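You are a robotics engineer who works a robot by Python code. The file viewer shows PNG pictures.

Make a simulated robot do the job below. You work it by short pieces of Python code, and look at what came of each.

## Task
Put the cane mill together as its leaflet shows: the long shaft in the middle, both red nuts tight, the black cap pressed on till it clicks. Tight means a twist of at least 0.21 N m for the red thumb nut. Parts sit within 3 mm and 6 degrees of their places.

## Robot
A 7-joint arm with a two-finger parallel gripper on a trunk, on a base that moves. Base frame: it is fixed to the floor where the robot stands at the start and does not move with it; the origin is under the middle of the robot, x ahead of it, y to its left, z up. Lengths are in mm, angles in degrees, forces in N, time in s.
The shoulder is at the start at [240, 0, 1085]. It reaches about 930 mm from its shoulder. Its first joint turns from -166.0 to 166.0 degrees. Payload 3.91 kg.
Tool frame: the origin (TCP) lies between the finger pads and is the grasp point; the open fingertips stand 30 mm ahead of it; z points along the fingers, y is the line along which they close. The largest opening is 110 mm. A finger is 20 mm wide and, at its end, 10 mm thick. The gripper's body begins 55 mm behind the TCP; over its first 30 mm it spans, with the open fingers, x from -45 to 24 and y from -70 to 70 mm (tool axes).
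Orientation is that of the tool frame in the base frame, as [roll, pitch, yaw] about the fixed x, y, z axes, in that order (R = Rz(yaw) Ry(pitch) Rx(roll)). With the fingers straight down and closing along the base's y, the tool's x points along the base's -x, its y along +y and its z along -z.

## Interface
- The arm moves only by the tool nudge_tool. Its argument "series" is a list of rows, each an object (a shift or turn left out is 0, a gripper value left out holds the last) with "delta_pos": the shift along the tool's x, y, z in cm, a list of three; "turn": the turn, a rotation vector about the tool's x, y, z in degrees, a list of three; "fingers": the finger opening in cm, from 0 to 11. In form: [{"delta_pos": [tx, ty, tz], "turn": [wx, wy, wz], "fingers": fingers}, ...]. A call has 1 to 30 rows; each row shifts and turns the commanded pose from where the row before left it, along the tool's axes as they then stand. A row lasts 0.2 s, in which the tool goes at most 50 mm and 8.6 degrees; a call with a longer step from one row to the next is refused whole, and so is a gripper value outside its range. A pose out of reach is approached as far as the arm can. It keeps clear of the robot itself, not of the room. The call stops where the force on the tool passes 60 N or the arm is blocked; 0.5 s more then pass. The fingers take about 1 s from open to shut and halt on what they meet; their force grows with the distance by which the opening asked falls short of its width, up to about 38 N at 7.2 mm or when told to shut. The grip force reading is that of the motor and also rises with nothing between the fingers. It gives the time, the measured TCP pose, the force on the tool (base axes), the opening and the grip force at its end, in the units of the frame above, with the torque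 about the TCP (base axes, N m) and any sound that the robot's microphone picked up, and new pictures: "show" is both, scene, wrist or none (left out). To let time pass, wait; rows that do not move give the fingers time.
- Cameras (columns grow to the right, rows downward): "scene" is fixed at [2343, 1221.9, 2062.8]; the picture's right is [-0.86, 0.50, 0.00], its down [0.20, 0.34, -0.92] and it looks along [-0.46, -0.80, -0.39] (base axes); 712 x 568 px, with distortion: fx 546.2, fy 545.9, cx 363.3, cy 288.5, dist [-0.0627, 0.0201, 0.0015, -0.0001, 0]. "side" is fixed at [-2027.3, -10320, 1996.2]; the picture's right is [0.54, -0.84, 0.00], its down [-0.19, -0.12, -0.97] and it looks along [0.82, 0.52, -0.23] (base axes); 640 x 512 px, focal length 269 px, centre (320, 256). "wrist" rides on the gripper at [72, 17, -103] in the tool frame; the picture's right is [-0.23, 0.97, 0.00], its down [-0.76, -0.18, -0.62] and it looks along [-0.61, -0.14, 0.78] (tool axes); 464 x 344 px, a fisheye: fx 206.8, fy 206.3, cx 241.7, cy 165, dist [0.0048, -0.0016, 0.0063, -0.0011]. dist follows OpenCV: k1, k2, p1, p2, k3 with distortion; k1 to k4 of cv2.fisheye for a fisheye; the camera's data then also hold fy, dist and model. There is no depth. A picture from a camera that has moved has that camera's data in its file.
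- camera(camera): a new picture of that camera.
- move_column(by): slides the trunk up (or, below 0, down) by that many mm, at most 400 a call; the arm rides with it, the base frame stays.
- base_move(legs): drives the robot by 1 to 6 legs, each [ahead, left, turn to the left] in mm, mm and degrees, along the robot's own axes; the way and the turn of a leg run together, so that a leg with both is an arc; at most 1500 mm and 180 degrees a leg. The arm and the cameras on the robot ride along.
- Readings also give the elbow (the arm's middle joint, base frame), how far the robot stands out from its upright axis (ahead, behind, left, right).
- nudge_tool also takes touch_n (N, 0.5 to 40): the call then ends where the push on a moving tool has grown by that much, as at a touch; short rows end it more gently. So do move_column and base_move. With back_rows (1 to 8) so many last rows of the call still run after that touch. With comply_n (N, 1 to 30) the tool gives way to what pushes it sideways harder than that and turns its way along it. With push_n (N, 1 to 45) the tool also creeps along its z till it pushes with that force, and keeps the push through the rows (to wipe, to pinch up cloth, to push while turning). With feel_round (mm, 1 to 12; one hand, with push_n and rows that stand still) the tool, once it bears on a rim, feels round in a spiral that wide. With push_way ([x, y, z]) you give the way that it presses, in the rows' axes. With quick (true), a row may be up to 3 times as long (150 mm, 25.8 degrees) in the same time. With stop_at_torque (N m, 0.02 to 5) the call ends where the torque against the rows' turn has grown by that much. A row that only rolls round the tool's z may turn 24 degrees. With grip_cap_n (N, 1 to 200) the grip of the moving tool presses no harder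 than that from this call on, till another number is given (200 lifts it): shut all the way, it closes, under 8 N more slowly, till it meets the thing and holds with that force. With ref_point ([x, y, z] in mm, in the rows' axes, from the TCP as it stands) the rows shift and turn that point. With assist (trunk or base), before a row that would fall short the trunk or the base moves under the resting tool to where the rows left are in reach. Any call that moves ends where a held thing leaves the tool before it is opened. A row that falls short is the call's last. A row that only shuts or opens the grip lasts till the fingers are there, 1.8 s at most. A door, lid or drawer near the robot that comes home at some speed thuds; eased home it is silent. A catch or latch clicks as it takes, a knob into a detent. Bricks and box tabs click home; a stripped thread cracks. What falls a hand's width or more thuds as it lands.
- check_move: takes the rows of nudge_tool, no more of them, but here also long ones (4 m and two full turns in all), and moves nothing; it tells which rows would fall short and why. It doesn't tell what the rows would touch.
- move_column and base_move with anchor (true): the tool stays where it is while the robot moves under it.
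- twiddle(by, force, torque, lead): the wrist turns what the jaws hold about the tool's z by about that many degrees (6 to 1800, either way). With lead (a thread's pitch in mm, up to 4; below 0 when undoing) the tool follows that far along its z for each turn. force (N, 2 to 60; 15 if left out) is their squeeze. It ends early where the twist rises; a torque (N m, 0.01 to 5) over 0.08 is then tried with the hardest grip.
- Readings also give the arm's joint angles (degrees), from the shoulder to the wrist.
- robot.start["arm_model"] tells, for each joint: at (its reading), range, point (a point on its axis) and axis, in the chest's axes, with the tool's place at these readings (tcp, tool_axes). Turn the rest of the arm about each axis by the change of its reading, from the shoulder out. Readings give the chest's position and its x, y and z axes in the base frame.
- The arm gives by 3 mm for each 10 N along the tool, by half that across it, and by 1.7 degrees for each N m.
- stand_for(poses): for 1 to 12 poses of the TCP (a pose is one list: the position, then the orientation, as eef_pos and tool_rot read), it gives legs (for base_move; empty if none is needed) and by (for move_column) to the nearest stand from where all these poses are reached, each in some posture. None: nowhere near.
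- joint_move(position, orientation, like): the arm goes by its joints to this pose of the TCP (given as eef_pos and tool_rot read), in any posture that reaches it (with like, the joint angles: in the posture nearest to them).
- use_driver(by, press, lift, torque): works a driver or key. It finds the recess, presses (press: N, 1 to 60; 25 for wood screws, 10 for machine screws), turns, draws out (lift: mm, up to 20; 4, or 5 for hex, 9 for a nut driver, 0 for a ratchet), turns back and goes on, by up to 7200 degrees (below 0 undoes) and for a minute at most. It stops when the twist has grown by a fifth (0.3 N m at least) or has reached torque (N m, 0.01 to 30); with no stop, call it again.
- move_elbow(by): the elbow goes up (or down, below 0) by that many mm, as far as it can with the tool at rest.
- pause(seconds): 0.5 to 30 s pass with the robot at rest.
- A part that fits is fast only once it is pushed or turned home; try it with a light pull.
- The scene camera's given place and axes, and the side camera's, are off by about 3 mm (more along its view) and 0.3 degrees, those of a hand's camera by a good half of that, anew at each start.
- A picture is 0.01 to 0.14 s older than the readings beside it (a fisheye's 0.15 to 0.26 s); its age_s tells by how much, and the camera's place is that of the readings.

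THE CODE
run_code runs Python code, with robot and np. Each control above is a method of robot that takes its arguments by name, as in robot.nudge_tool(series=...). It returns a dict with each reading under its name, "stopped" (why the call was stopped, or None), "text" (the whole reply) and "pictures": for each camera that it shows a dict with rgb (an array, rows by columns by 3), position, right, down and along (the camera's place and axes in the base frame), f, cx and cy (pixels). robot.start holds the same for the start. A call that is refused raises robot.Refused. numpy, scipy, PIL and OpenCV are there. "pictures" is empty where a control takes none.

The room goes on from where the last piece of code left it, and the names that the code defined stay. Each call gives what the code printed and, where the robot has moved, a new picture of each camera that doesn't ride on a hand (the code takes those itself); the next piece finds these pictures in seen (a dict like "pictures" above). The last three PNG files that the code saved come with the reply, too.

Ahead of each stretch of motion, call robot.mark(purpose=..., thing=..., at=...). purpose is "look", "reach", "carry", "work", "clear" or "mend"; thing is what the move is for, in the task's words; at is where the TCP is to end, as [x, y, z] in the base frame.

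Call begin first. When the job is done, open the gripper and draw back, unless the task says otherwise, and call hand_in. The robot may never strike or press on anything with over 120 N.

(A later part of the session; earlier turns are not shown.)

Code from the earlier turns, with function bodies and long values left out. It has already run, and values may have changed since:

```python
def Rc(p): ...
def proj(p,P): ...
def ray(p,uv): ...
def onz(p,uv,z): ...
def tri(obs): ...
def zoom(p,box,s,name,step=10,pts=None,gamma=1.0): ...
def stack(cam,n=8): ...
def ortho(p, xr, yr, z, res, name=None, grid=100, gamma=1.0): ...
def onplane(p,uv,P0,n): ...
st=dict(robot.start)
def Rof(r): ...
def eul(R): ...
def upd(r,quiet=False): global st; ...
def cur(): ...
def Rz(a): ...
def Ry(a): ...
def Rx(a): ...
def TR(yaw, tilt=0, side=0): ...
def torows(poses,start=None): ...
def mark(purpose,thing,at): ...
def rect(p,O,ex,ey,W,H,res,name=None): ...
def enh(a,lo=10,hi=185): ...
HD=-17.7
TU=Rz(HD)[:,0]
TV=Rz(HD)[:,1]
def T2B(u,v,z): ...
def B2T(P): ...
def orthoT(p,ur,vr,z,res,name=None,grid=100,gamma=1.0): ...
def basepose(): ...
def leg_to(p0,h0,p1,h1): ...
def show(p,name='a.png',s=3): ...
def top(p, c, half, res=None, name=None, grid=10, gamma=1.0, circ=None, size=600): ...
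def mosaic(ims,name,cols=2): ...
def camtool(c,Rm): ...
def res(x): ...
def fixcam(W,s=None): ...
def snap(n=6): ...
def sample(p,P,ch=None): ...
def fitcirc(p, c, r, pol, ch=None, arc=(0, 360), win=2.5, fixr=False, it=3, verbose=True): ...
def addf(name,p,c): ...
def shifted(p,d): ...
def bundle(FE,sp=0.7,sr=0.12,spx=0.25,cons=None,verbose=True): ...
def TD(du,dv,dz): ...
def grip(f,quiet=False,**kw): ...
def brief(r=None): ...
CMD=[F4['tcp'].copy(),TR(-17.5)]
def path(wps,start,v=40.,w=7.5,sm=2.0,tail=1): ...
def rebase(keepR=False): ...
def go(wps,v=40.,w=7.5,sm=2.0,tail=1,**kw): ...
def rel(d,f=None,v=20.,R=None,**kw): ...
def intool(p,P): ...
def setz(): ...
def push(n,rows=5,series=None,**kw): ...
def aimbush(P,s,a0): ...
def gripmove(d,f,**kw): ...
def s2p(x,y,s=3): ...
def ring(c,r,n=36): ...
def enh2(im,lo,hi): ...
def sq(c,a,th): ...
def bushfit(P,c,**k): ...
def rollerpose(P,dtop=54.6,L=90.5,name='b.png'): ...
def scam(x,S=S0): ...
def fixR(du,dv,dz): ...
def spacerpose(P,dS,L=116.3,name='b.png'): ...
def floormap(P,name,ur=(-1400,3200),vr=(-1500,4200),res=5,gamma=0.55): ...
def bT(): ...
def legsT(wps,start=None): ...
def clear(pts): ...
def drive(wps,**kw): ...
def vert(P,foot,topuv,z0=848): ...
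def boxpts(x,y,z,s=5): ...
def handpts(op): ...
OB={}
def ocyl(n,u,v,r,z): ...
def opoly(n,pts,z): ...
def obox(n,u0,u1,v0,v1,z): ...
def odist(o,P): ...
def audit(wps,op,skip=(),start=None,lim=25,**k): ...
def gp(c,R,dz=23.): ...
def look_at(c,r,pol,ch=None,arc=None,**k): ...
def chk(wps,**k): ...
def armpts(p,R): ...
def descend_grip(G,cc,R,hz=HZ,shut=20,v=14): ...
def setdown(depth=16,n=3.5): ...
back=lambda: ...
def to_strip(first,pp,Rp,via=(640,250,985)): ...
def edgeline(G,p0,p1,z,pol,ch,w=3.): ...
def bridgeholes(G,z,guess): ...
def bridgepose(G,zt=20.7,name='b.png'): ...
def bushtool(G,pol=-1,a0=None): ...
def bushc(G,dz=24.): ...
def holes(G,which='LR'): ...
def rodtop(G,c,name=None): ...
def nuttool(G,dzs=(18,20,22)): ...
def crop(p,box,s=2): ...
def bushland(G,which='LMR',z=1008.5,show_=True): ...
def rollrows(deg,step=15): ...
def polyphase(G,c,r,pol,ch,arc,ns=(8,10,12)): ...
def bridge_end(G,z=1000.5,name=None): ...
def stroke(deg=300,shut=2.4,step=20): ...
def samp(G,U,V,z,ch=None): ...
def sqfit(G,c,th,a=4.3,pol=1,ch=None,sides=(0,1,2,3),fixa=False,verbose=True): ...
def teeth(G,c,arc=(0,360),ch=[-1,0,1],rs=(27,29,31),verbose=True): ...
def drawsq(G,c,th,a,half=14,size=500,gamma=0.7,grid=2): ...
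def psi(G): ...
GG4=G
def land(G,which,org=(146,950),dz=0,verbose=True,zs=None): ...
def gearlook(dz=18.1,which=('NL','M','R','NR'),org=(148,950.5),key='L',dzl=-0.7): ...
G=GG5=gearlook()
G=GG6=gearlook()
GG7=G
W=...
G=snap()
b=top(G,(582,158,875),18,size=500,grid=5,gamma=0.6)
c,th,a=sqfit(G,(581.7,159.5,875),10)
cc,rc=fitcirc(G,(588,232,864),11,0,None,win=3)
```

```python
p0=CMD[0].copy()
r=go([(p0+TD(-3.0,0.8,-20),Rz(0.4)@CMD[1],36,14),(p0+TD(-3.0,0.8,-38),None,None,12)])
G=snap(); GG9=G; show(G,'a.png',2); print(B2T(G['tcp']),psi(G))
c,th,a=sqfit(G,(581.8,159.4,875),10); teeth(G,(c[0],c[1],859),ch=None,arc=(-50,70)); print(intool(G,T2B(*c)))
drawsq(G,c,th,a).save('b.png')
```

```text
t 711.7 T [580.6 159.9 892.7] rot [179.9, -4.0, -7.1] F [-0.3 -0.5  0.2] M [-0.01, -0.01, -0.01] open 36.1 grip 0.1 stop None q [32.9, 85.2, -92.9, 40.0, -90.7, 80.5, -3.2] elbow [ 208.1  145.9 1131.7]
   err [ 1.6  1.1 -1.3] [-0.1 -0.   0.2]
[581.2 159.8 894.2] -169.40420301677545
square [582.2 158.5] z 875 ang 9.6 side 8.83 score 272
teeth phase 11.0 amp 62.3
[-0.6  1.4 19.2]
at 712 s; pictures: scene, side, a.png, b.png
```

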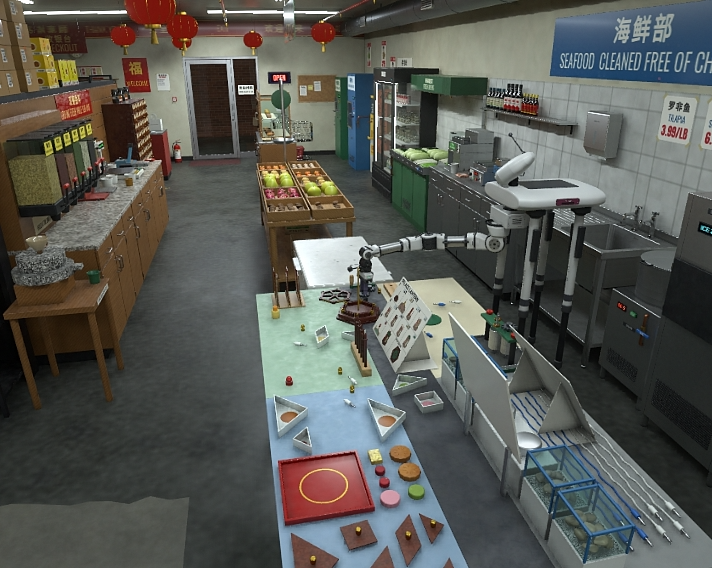

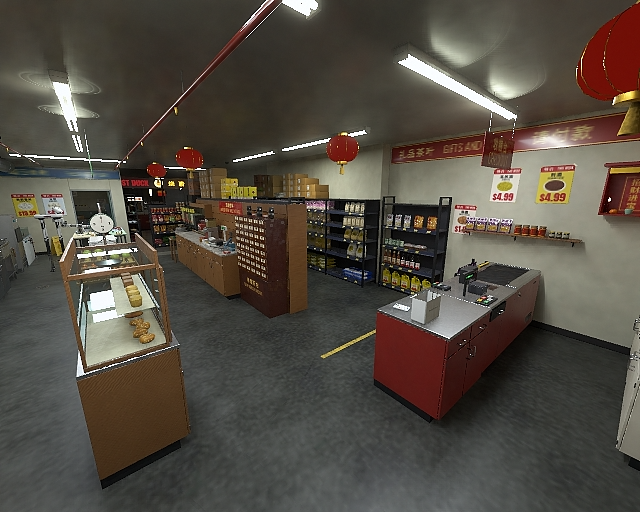

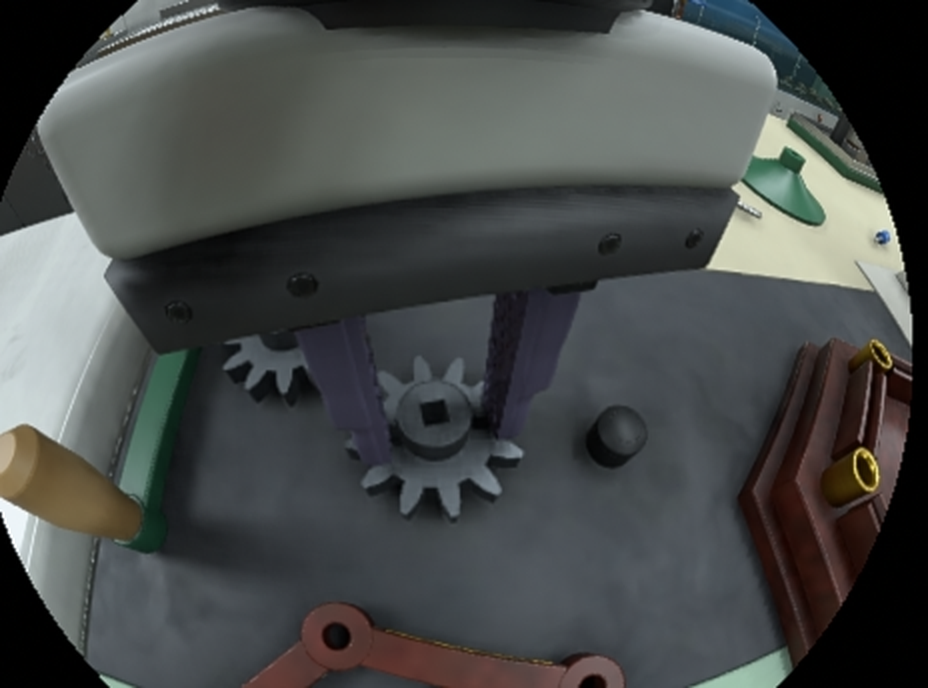

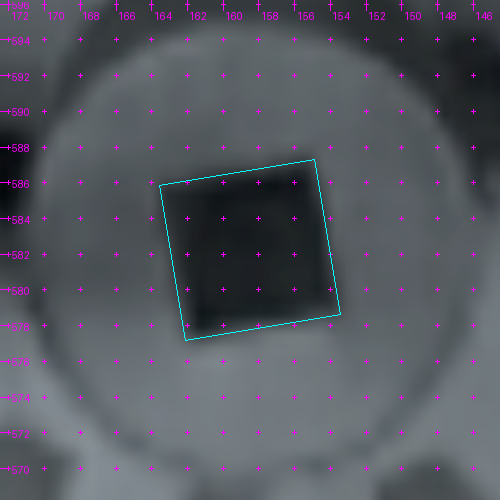

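```python
d=CMD[1]@np.array([-0.3,1.2,0]); gripmove((d@TU,d@TV,d[2]),15)
G=snap(); GG10=G; show(G,'a.png',2); print(B2T(G['tcp']),psi(G))
c,th,a=sqfit(G,(582,158.5,875),10); teeth(G,(c[0],c[1],859),ch=None,arc=(-50,70)); print(intool(G,T2B(*c)))
ims=[]
for q in (GG4,GG5,GG6,GG7):
    cb,rb=fitcirc(q,(167,950,1008.5),15,-1,[1,0,-1],win=3,arc=(-100,130),verbose=False)
    print(np.round(cb,1),B2T(q['position']))
    ims.append(top(q,(cb[0],cb[1],1061),9,size=250,grid=2,gamma=1.0,circ=[(cb[0],cb[1],3.5)]))
for q in (GG4,GG5,GG6,GG7):
    cb,rb=fitcirc(q,(167,950,1008.5),15,-1,[1,0,-1],win=3,arc=(-100,130),verbose=False)
    ims.append(drawsq(q,(cb[0],cb[1],1051.5),0,4,half=9,size=250,gamma=1.0))
mosaic(ims,'b.png',cols=4)
```

```text
t 712.8 T [579.3 159.4 894.8] rot [179.9, -3.9, -7.1] F [-0.3  0.3  0.2] M [0.0, 0.03, -0.01] open 23.4 grip 30.8 stop None q [33.0, 85.3, -92.9, 40.0, -90.8, 80.6, -3.2] elbow [ 205.1  147.8 1135.5]
[579.9 159.4 895. ] -169.43926952888413
square [580.3 159.4] z 875 ang 10.6 side 8.95 score 262
teeth phase 11.5 amp 69.4
[-1.1  0.  20. ]
[ 168.2  950.4 1008.5] [ 201.4  973.7 1191.2]
[ 167.4  950.1 1008.5] [ 203.   970.9 1184.4]
[ 168.   949.6 1008.5] [ 203.7  972.5 1155.9]
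[ 166.3  950.2 1008.5] [ 203.2  963.2 1229.6]
at 713 s; pictures: scene, side, a.png, b.png
```

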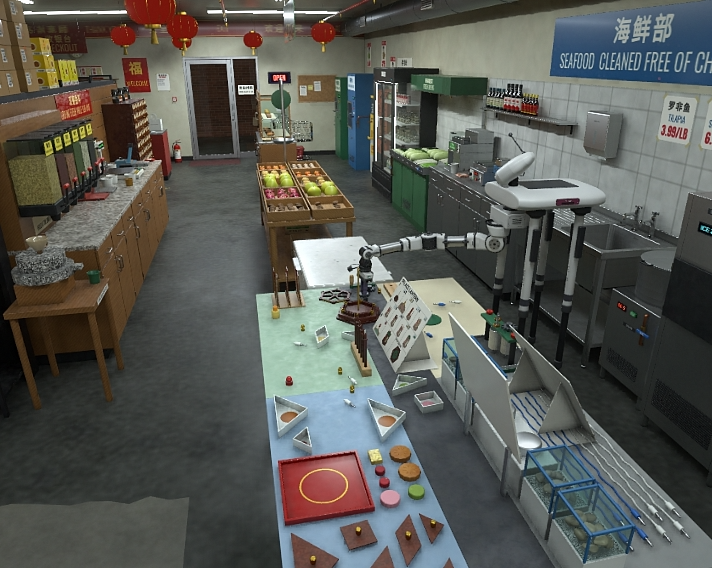

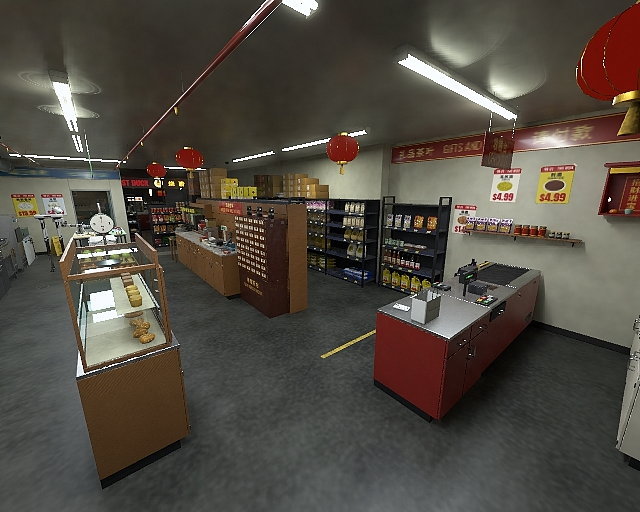

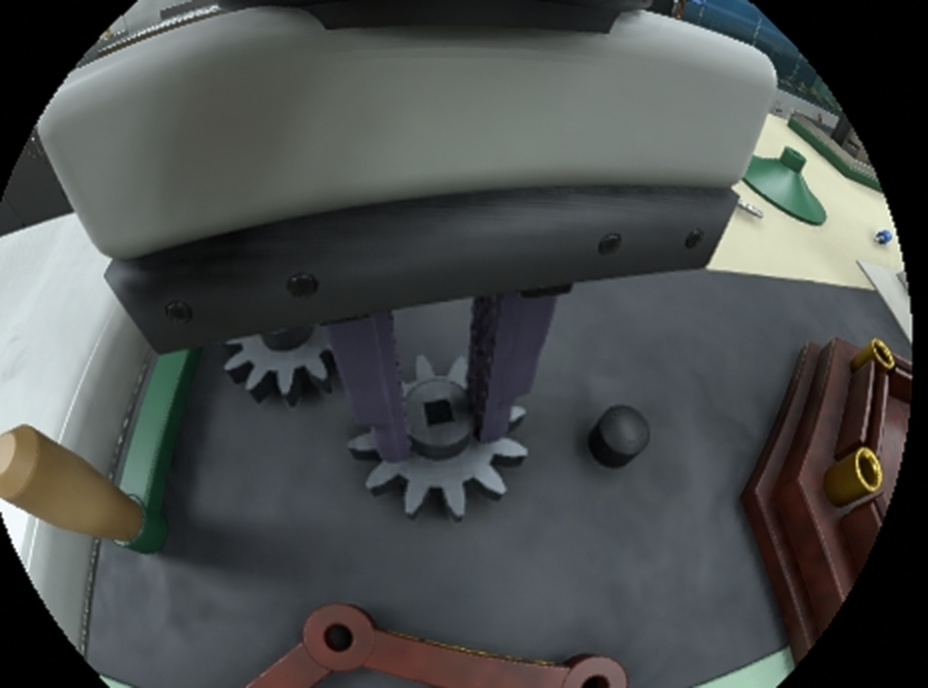

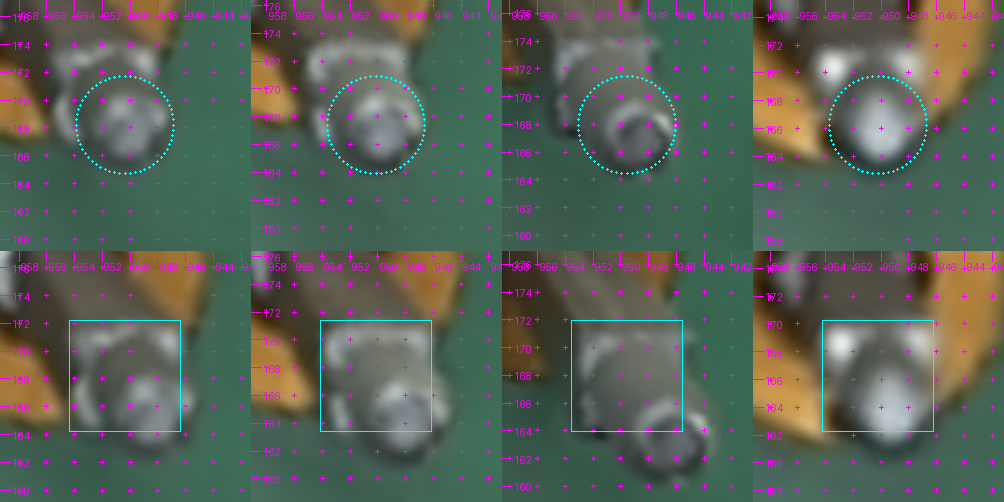

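```python
p0=CMD[0].copy()
for k in ('gear2S','gear2S hub'): OB.pop(k,None)
mark('carry','gear',T2B(166,950,1055))
W=[(p0+[0,0,60],None,None,25),(T2B(420,300,1070),TR(HD-173,-4),None,45),(T2B(230,640,1124),TR(HD-178,-4),None,45),(T2B(168,900,1126),TR(HD-181.2,-4),None,40),(T2B(166,949,1122),None,None,18)]
chk(W); audit(W,23)
r=go(W)
G=GG11=gearlook(dz=19.3,which=('NL','R','NR'),org=(147,950.5),key='M',dzl=0)
top(G,(160,960,1008.5),70,name='c.png',gamma=0.8)
```

```text
in reach
rows 29 max stretch 711 {}
t 718.7 T [ 165.2  949.6 1123. ] rot [179.9, -3.9, -18.5] F [-0.3 -0.1 -2.4] M [-0.05, 0.0, 0.01] open 23.3 grip 30.4 stop None q [-50.4, 106.1, -97.5, 33.0, -78.7, 99.2, 83.9] elbow [  76.2  600.6 1259.8]
   err [-0.8  0.6  1. ] [-0.1  0.1  0.4]
[ 165.7  949.5 1123.6] psi 179.2
square [166.5 949.3] z 1104.3 ang -0.9 side 9.37 score 249
in tool [-0.5  0.1 19.3]
NL [ 144.7 1072.9 1016.3] r 14.50
R [ 138.2  902.6 1008.5] r 14.92
NR [ 148.   836.5 1016.3] r 14.25
scale 1.0014 ang 0.88 res [-0.2+0.j   0.7+0.1j -0.5-0.1j] {'L': [135.9, 1006.66], 'M': [166.73, 955.06], 'R': [137.5, 902.53]}
to go [0.3 5.7]
at 719 s; pictures: scene, side, a.png, b.png, c.png
```

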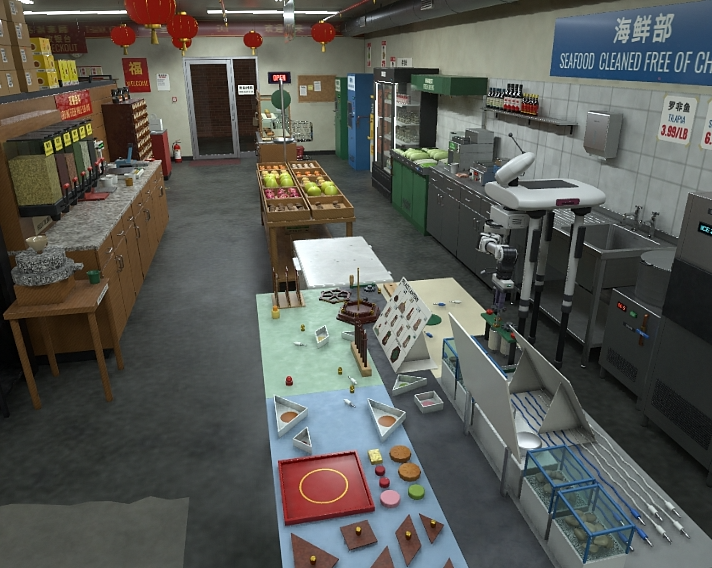

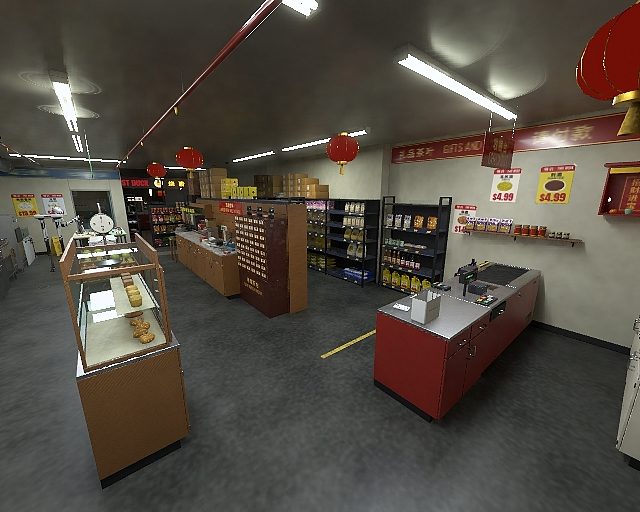

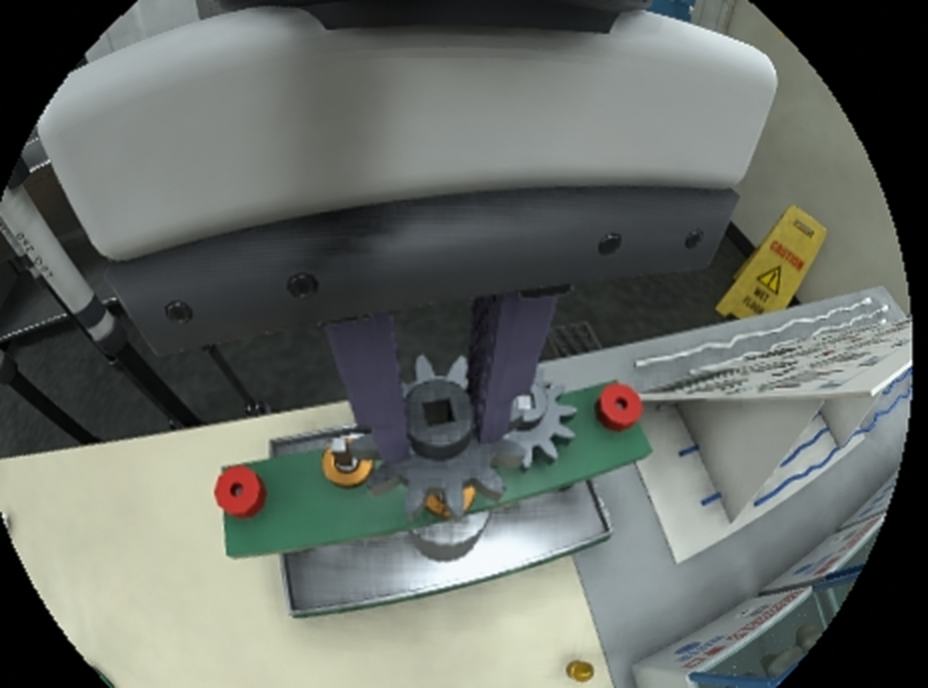

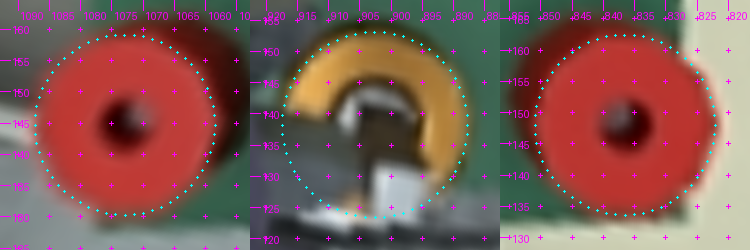

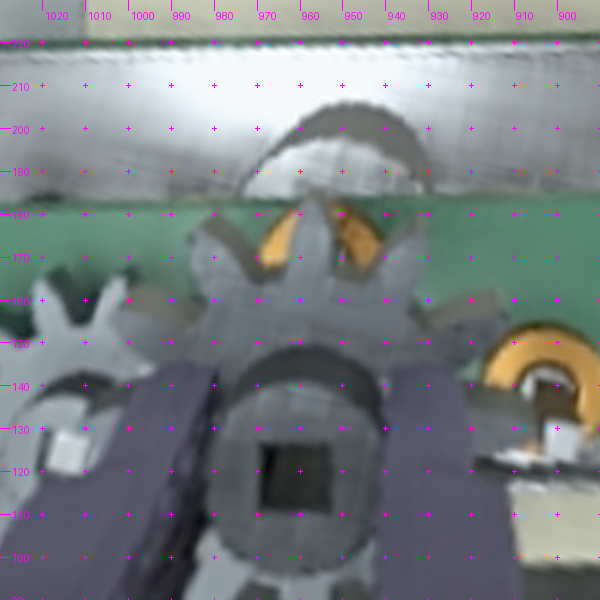

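```python
p0=CMD[0].copy()
r=go([(p0+TD(1.0,5.4,-9),None,None,3.5)],sm=0,tail=1)
G=GG12=gearlook(dz=19.3,which=('NL','R','NR'),org=(147.5,955),key='M',dzl=0)
top(G,(165,960,1008.5),40,name='c.png',gamma=0.8)
```

```text
t 719.8 T [ 167.9  955.1 1111.9] rot [179.9, -3.9, -18.5] F [-0.5 -0.1 -2.3] M [-0.01, 0.0, -0.01] open 23.3 grip 30.9 stop None q [-52.8, 104.8, -98.3, 28.5, -79.5, 98.7, 81.7] elbow [  66.2  610.4 1249.4]
   err [ 0.9  0.7 -1.1] [-0.1  0.1  0.4]
[ 168.3  955.8 1113. ] psi 179.2
square [169.1 955.7] z 1093.7 ang -1.0 side 9.36 score 240
in tool [-0.5  0.1 19.3]
NL [ 145.9 1068.5 1016.3] r 14.36
R [ 139.4  899.4 1008.5] r 14.51
NR [ 148.9  833.9 1016.3] r 14.23
scale 0.9938 ang 0.83 res [-0.2+0.j  0.8-0.j -0.6-0.j] {'L': [137.09, 1002.72], 'M': [167.65, 951.48], 'R': [138.58, 899.38]}
to go [-1.4 -4.2]
at 720 s; pictures: scene, side, a.png, b.png, c.png
```

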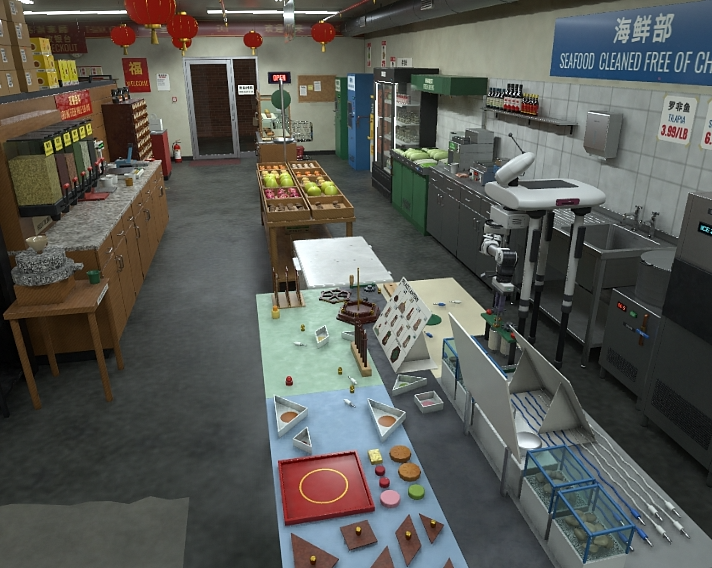

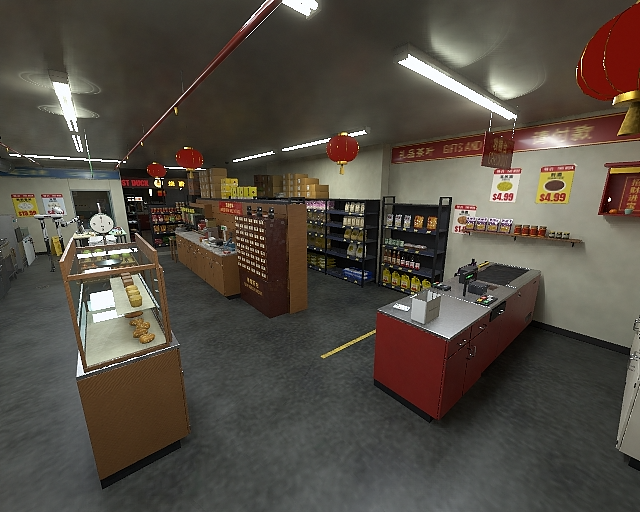

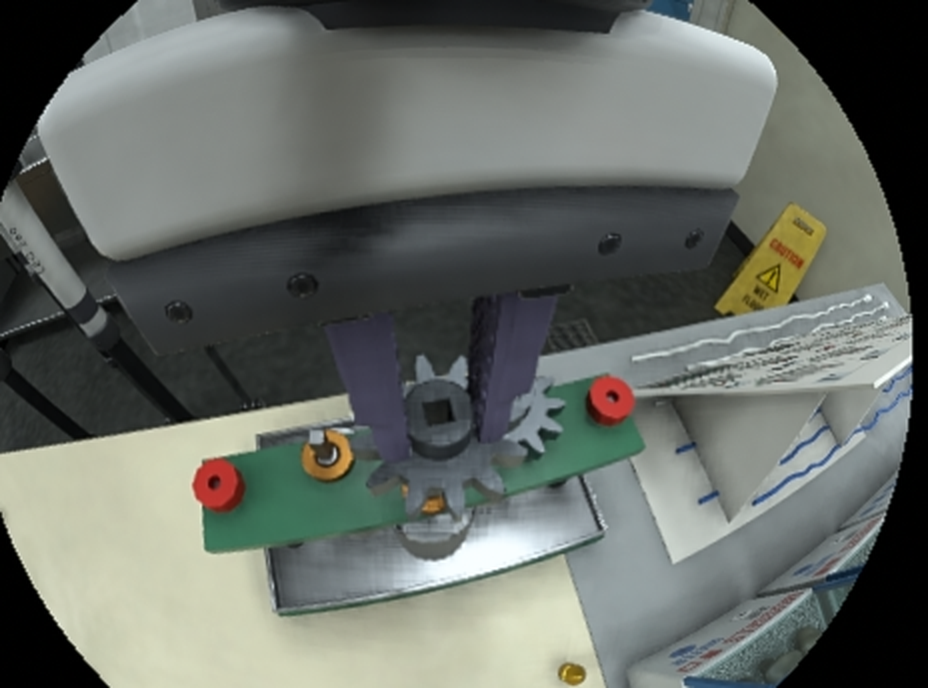

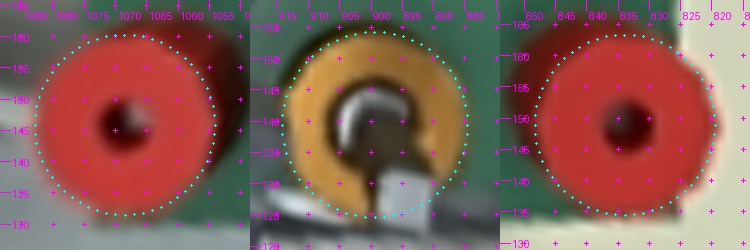

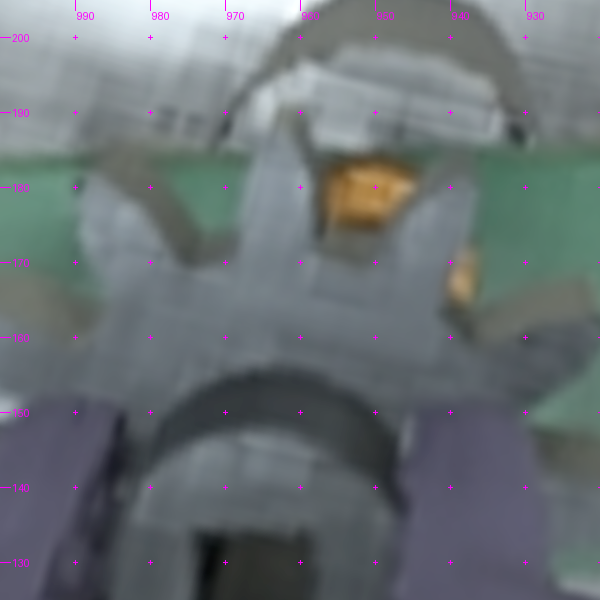

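```python
q=robot.camera(camera='wrist'); print({k:v for k,v in q['pictures']['wrist'].items() if k in ('age_s',)}, q.get('clock'))
upd(robot.pause(seconds=0.5),True); brief()
G=GG13=gearlook(dz=19.3,which=('NL','R','NR'),org=(148,951.5),key='M',dzl=0)
```

```text
{'age_s': 0.202} None
t 720.3 T [ 168.2  954.8 1112. ] rot [179.9, -3.9, -18.5] F [-0.   0.1 -2.1] M [-0.01, 0.01, 0.02] open 23.3 grip 30.3 stop None q [-52.7, 104.9, -98.3, 28.5, -79.5, 98.7, 81.7] elbow [  65.6  611.4 1252.3]
[ 168.6  955.6 1113.2] psi 179.2
square [169.4 955.5] z 1093.9 ang -0.7 side 9.37 score 237
in tool [-0.5  0.1 19.3]
NL [ 144.9 1068.7 1016.3] r 14.48
R [ 138.3  897.9 1008.5] r 14.83
NR [ 147.8  831.5 1016.3] r 14.38
scale 1.0047 ang 0.80 res [-0.2+0.j   0.9+0.1j -0.6-0.1j] {'L': [135.99, 1002.27], 'M': [166.86, 950.45], 'R': [137.45, 897.79]}
to go [-2.5 -5. ]
at 720 s; pictures: scene, side, a.png, b.png
```

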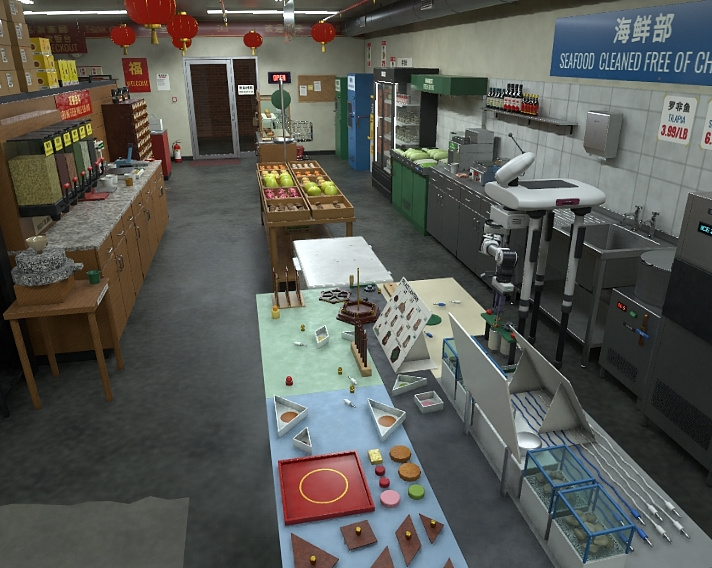

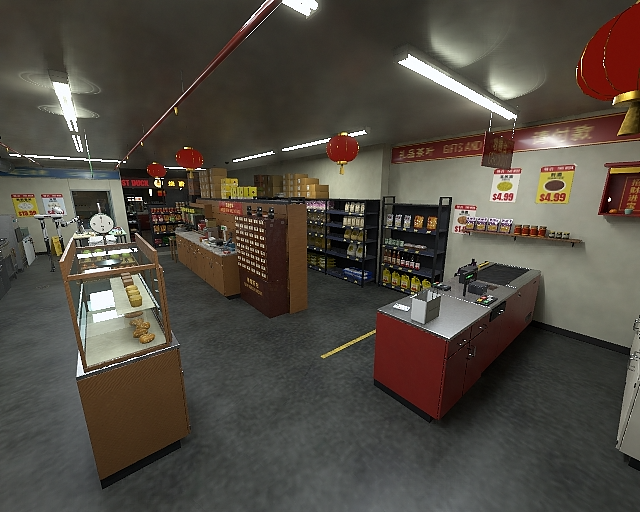

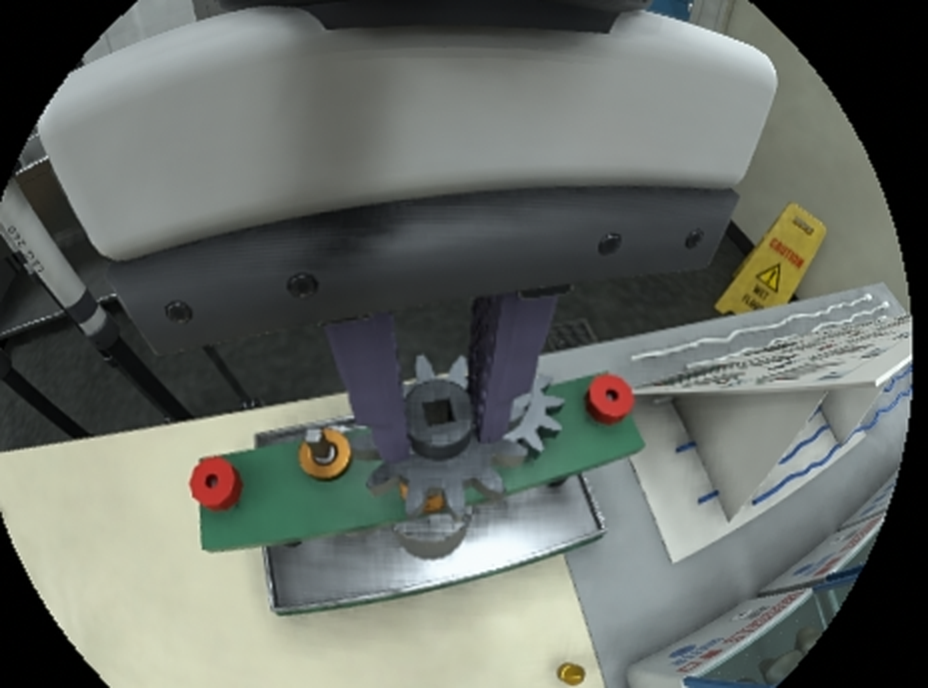

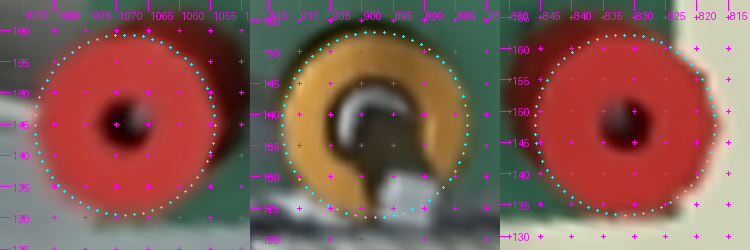

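```python
p0=CMD[0].copy()
r=go([(p0+TD(-1.6,-5.0,-0.5),None,None,3)],sm=0,tail=3)
G=GG14=gearlook(dz=19.5,which=('NL','R','NR'),org=(147,950.5),key='M',dzl=0.5)
top(G,(165,955,1008.5),40,name='c.png',gamma=0.8)
```

```text
>> mean force: [-0.27, 0.11, -2.17]
t 721.4 T [ 164.5  951.1 1113.4] rot [179.9, -3.9, -18.5] F [-0.3 -0.1 -2. ] M [-0.01, 0.01, 0.0] open 23.3 grip 30.6 stop None q [-50.3, 105.4, -97.7, 33.5, -78.9, 98.3, 84.2] elbow [  79.7  602.8 1257.5]
   err [-0.9  1.7  0.9] [-0.1  0.1  0.4]
[ 165.2  951.1 1113.7] psi 179.2
square [165.9 951. ] z 1094.2 ang -0.8 side 9.29 score 253
in tool [-0.7  0.  19.5]
NL [ 144.4 1069.1 1016.8] r 14.48
R [ 137.9  898.4 1009. ] r 14.78
NR [ 147.4  832.2 1016.8] r 14.29
scale 1.0035 ang 0.82 res [-0.2+0.j   0.9+0.1j -0.6-0.1j] {'L': [135.58, 1002.69], 'M': [166.43, 950.95], 'R': [137.08, 898.34]}
to go [ 0.6 -0.1]
at 721 s; pictures: scene, side, a.png, b.png, c.png
```

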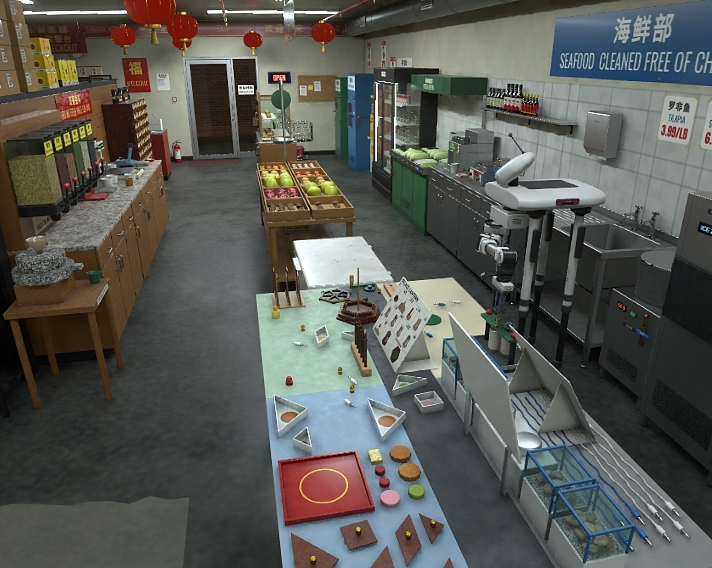

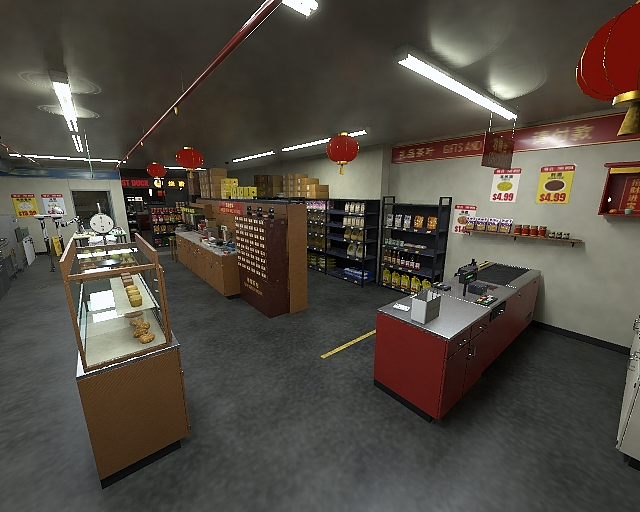

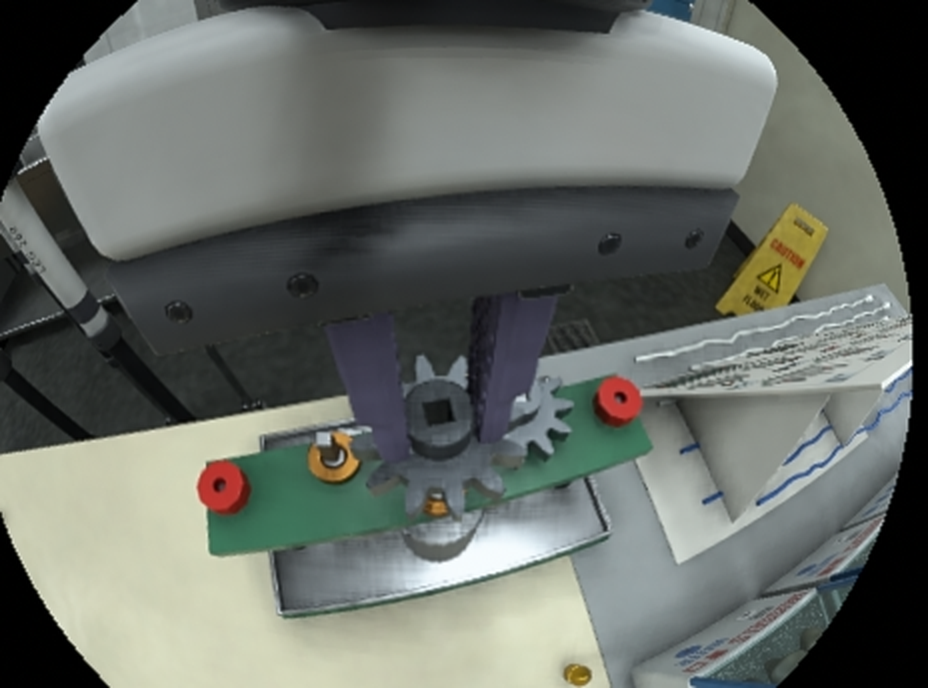

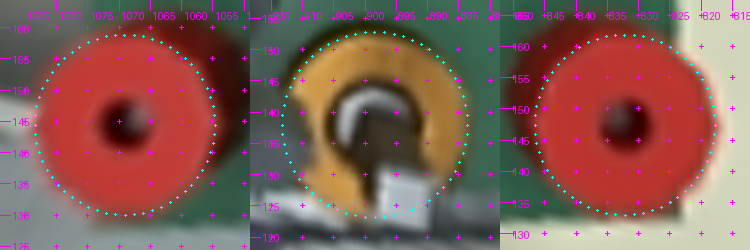

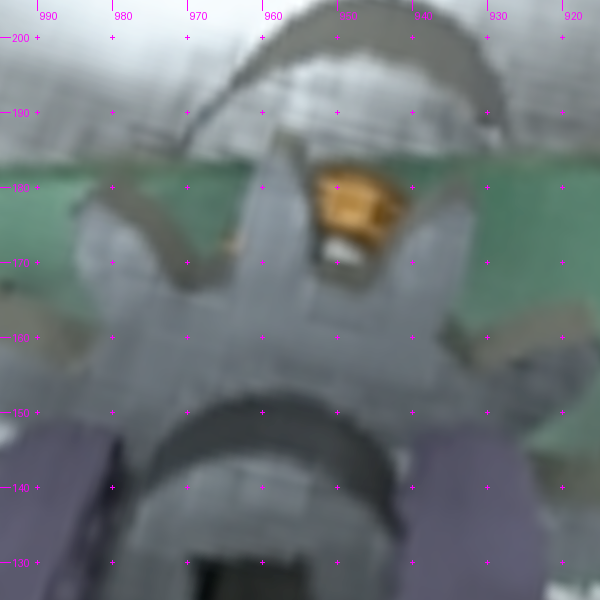

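```python
p0=CMD[0].copy()
r=go([(p0+TD(0.9,0,-3),None,None,2),(p0+TD(0.9,0,-20),None,None,3),(p0+TD(0.9,0,-62),None,None,4)],sm=0,tail=1,touch_n=6)
if r['stopped']: setz()
G=GG15=gearlook(dz=19.5,which=('NL','R','NR'),org=(147,950.5),key='M',dzl=0.5)
top(G,(155,975,1019.6),60,name='c.png',gamma=0.8)
```

```text
t 725.4 T [ 165.8  950.3 1054.2] rot [180.0, -3.9, -18.5] F [-0.2  1.6  3.3] M [-0.06, -0.03, -0.02] open 23.3 grip 30.8 stop None q [-47.0, 101.4, -98.6, 40.6, -80.0, 93.0, 87.8] elbow [ 100.6  593.4 1227.9]
   err [-0.5  0.9  3.7] [0.  0.1 0.4]
[ 166.   949.9 1054.8] psi 179.2
square [166.4 950. ] z 1035.3 ang -0.8 side 10.08 score 244
in tool [-1.  -0.1 19.5]
NL [ 144.3 1068.  1016.8] r 14.33
R [ 138.1  897.5 1009. ] r 14.88
NR [ 147.4  831.2 1016.8] r 14.16
scale 1.0027 ang 0.87 res [-0.3+0.j   1. +0.1j -0.7-0.1j] {'L': [135.54, 1001.63], 'M': [166.41, 949.96], 'R': [137.12, 897.37]}
to go [ 0.1 -0.1]
at 725 s; pictures: scene, side, a.png, b.png, c.png
```

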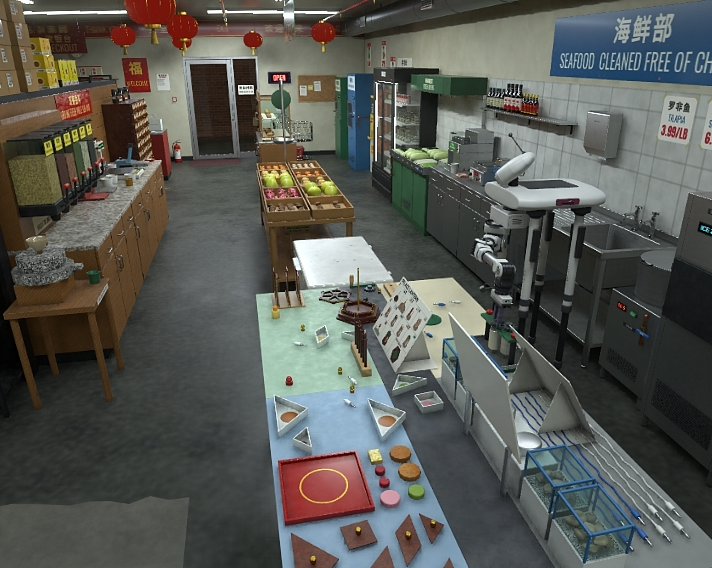

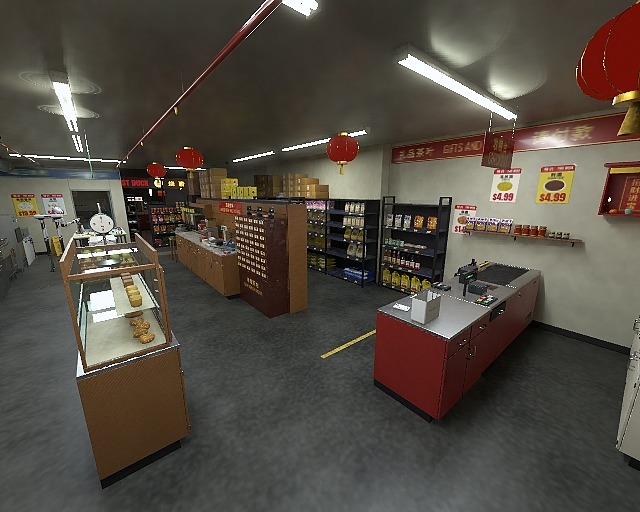

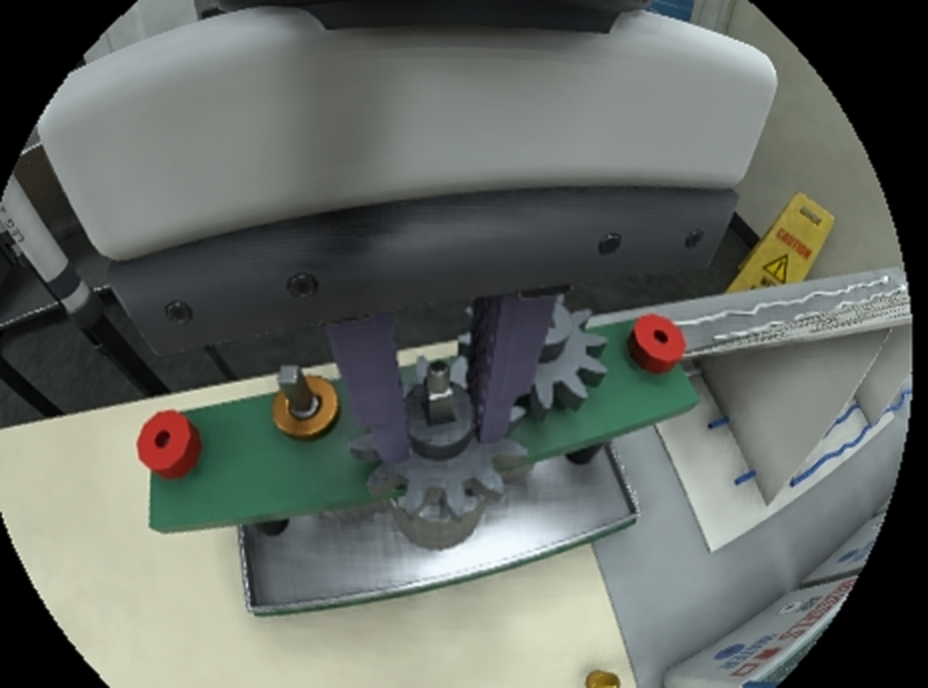

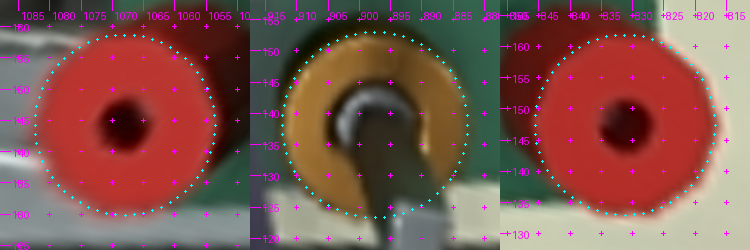

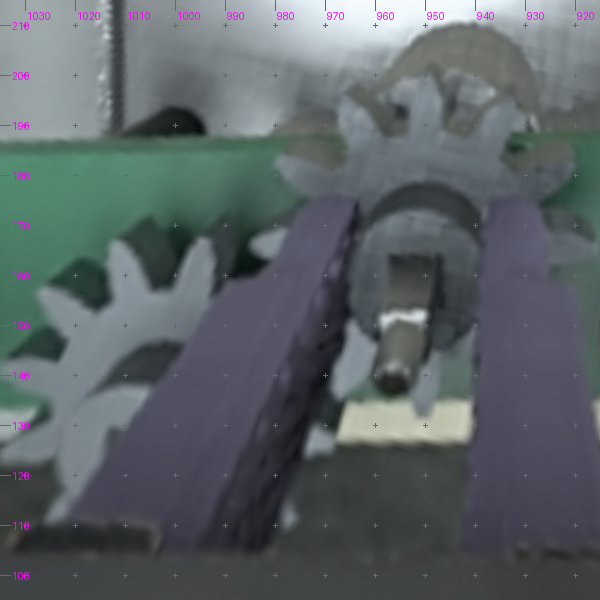

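```python
mark('clear','gear',T2B(166,940,1112))
gripmove((0,0,3.5),38)
p0=CMD[0].copy()
r=go([(p0+[0,0,45],None,None,20),(p0+TD(0,-12,60),None,None,20)],tail=2)
G=snap(); GG16=G; show(G,'a.png',2); print(B2T(G['tcp']))
o=land(G,['NL','R','NR'],org=(147,950.5),dz=0.5)
top(G,(155,950,1019.6),80,name='c.png',gamma=0.8)
c,th,a=sqfit(G,(o['R'][0]+0.7,o['R'][1],1032),-14,a=3.7,pol=-1)
teeth(G,(o['M'][0]+0.7,o['M'][1],1019.6),arc=(-150,-90),ch=[1,-1,0]); teeth(G,(o['M'][0]+0.7,o['M'][1],1019.6),arc=(-150,-90),ch=None)
ocyl('gearM',166.5,950,35,1020); ocyl('gearM hub',166.5,950,13,1036)
```

```text
t 726.5 T [ 165.3  950.2 1055.5] rot [180.0, -3.9, -18.5] F [ 0.3 -0.4 -0.5] M [-0.03, 0.02, -0.02] open 37.9 grip 0.0 stop None q [-46.9, 101.5, -98.6, 40.6, -80.0, 93.1, 87.8] elbow [  97.4  593.8 1232.3]
  >> mean force: [0.13, -0.05, 0.45]
t 728.2 T [ 166.1  938.6 1113.9] rot [180.0, -3.9, -18.5] F [ 0.5 -0.5  0.3] M [0.0, 0.04, -0.03] open 37.9 grip 0.2 stop None q [-45.8, 106.2, -96.8, 41.2, -78.2, 97.7, 87.6] elbow [ 100.6  582.5 1261.9]
   err [-0.2  1.2 -0.1] [0.  0.1 0.4]
[ 165.9  937.7 1114.6]
NL [ 144.5 1067.8 1016.8] r 14.38
R [ 137.8  898.2 1009. ] r 16.17
NR [ 147.5  832.2 1016.8] r 14.31
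scale 0.9977 ang 0.79 res [-0.2-0.j   0.7+0.2j -0.5-0.1j] {'L': [135.67, 1001.83], 'M': [166.32, 950.36], 'R': [137.1, 898.07]}
square [138.2 896.6] z 1032 ang -19.0 side 4.86 score 514
teeth phase 29.3 amp 5.7
teeth phase 26.5 amp 44.6
at 728 s; pictures: scene, side, a.png, b.png, c.png
```

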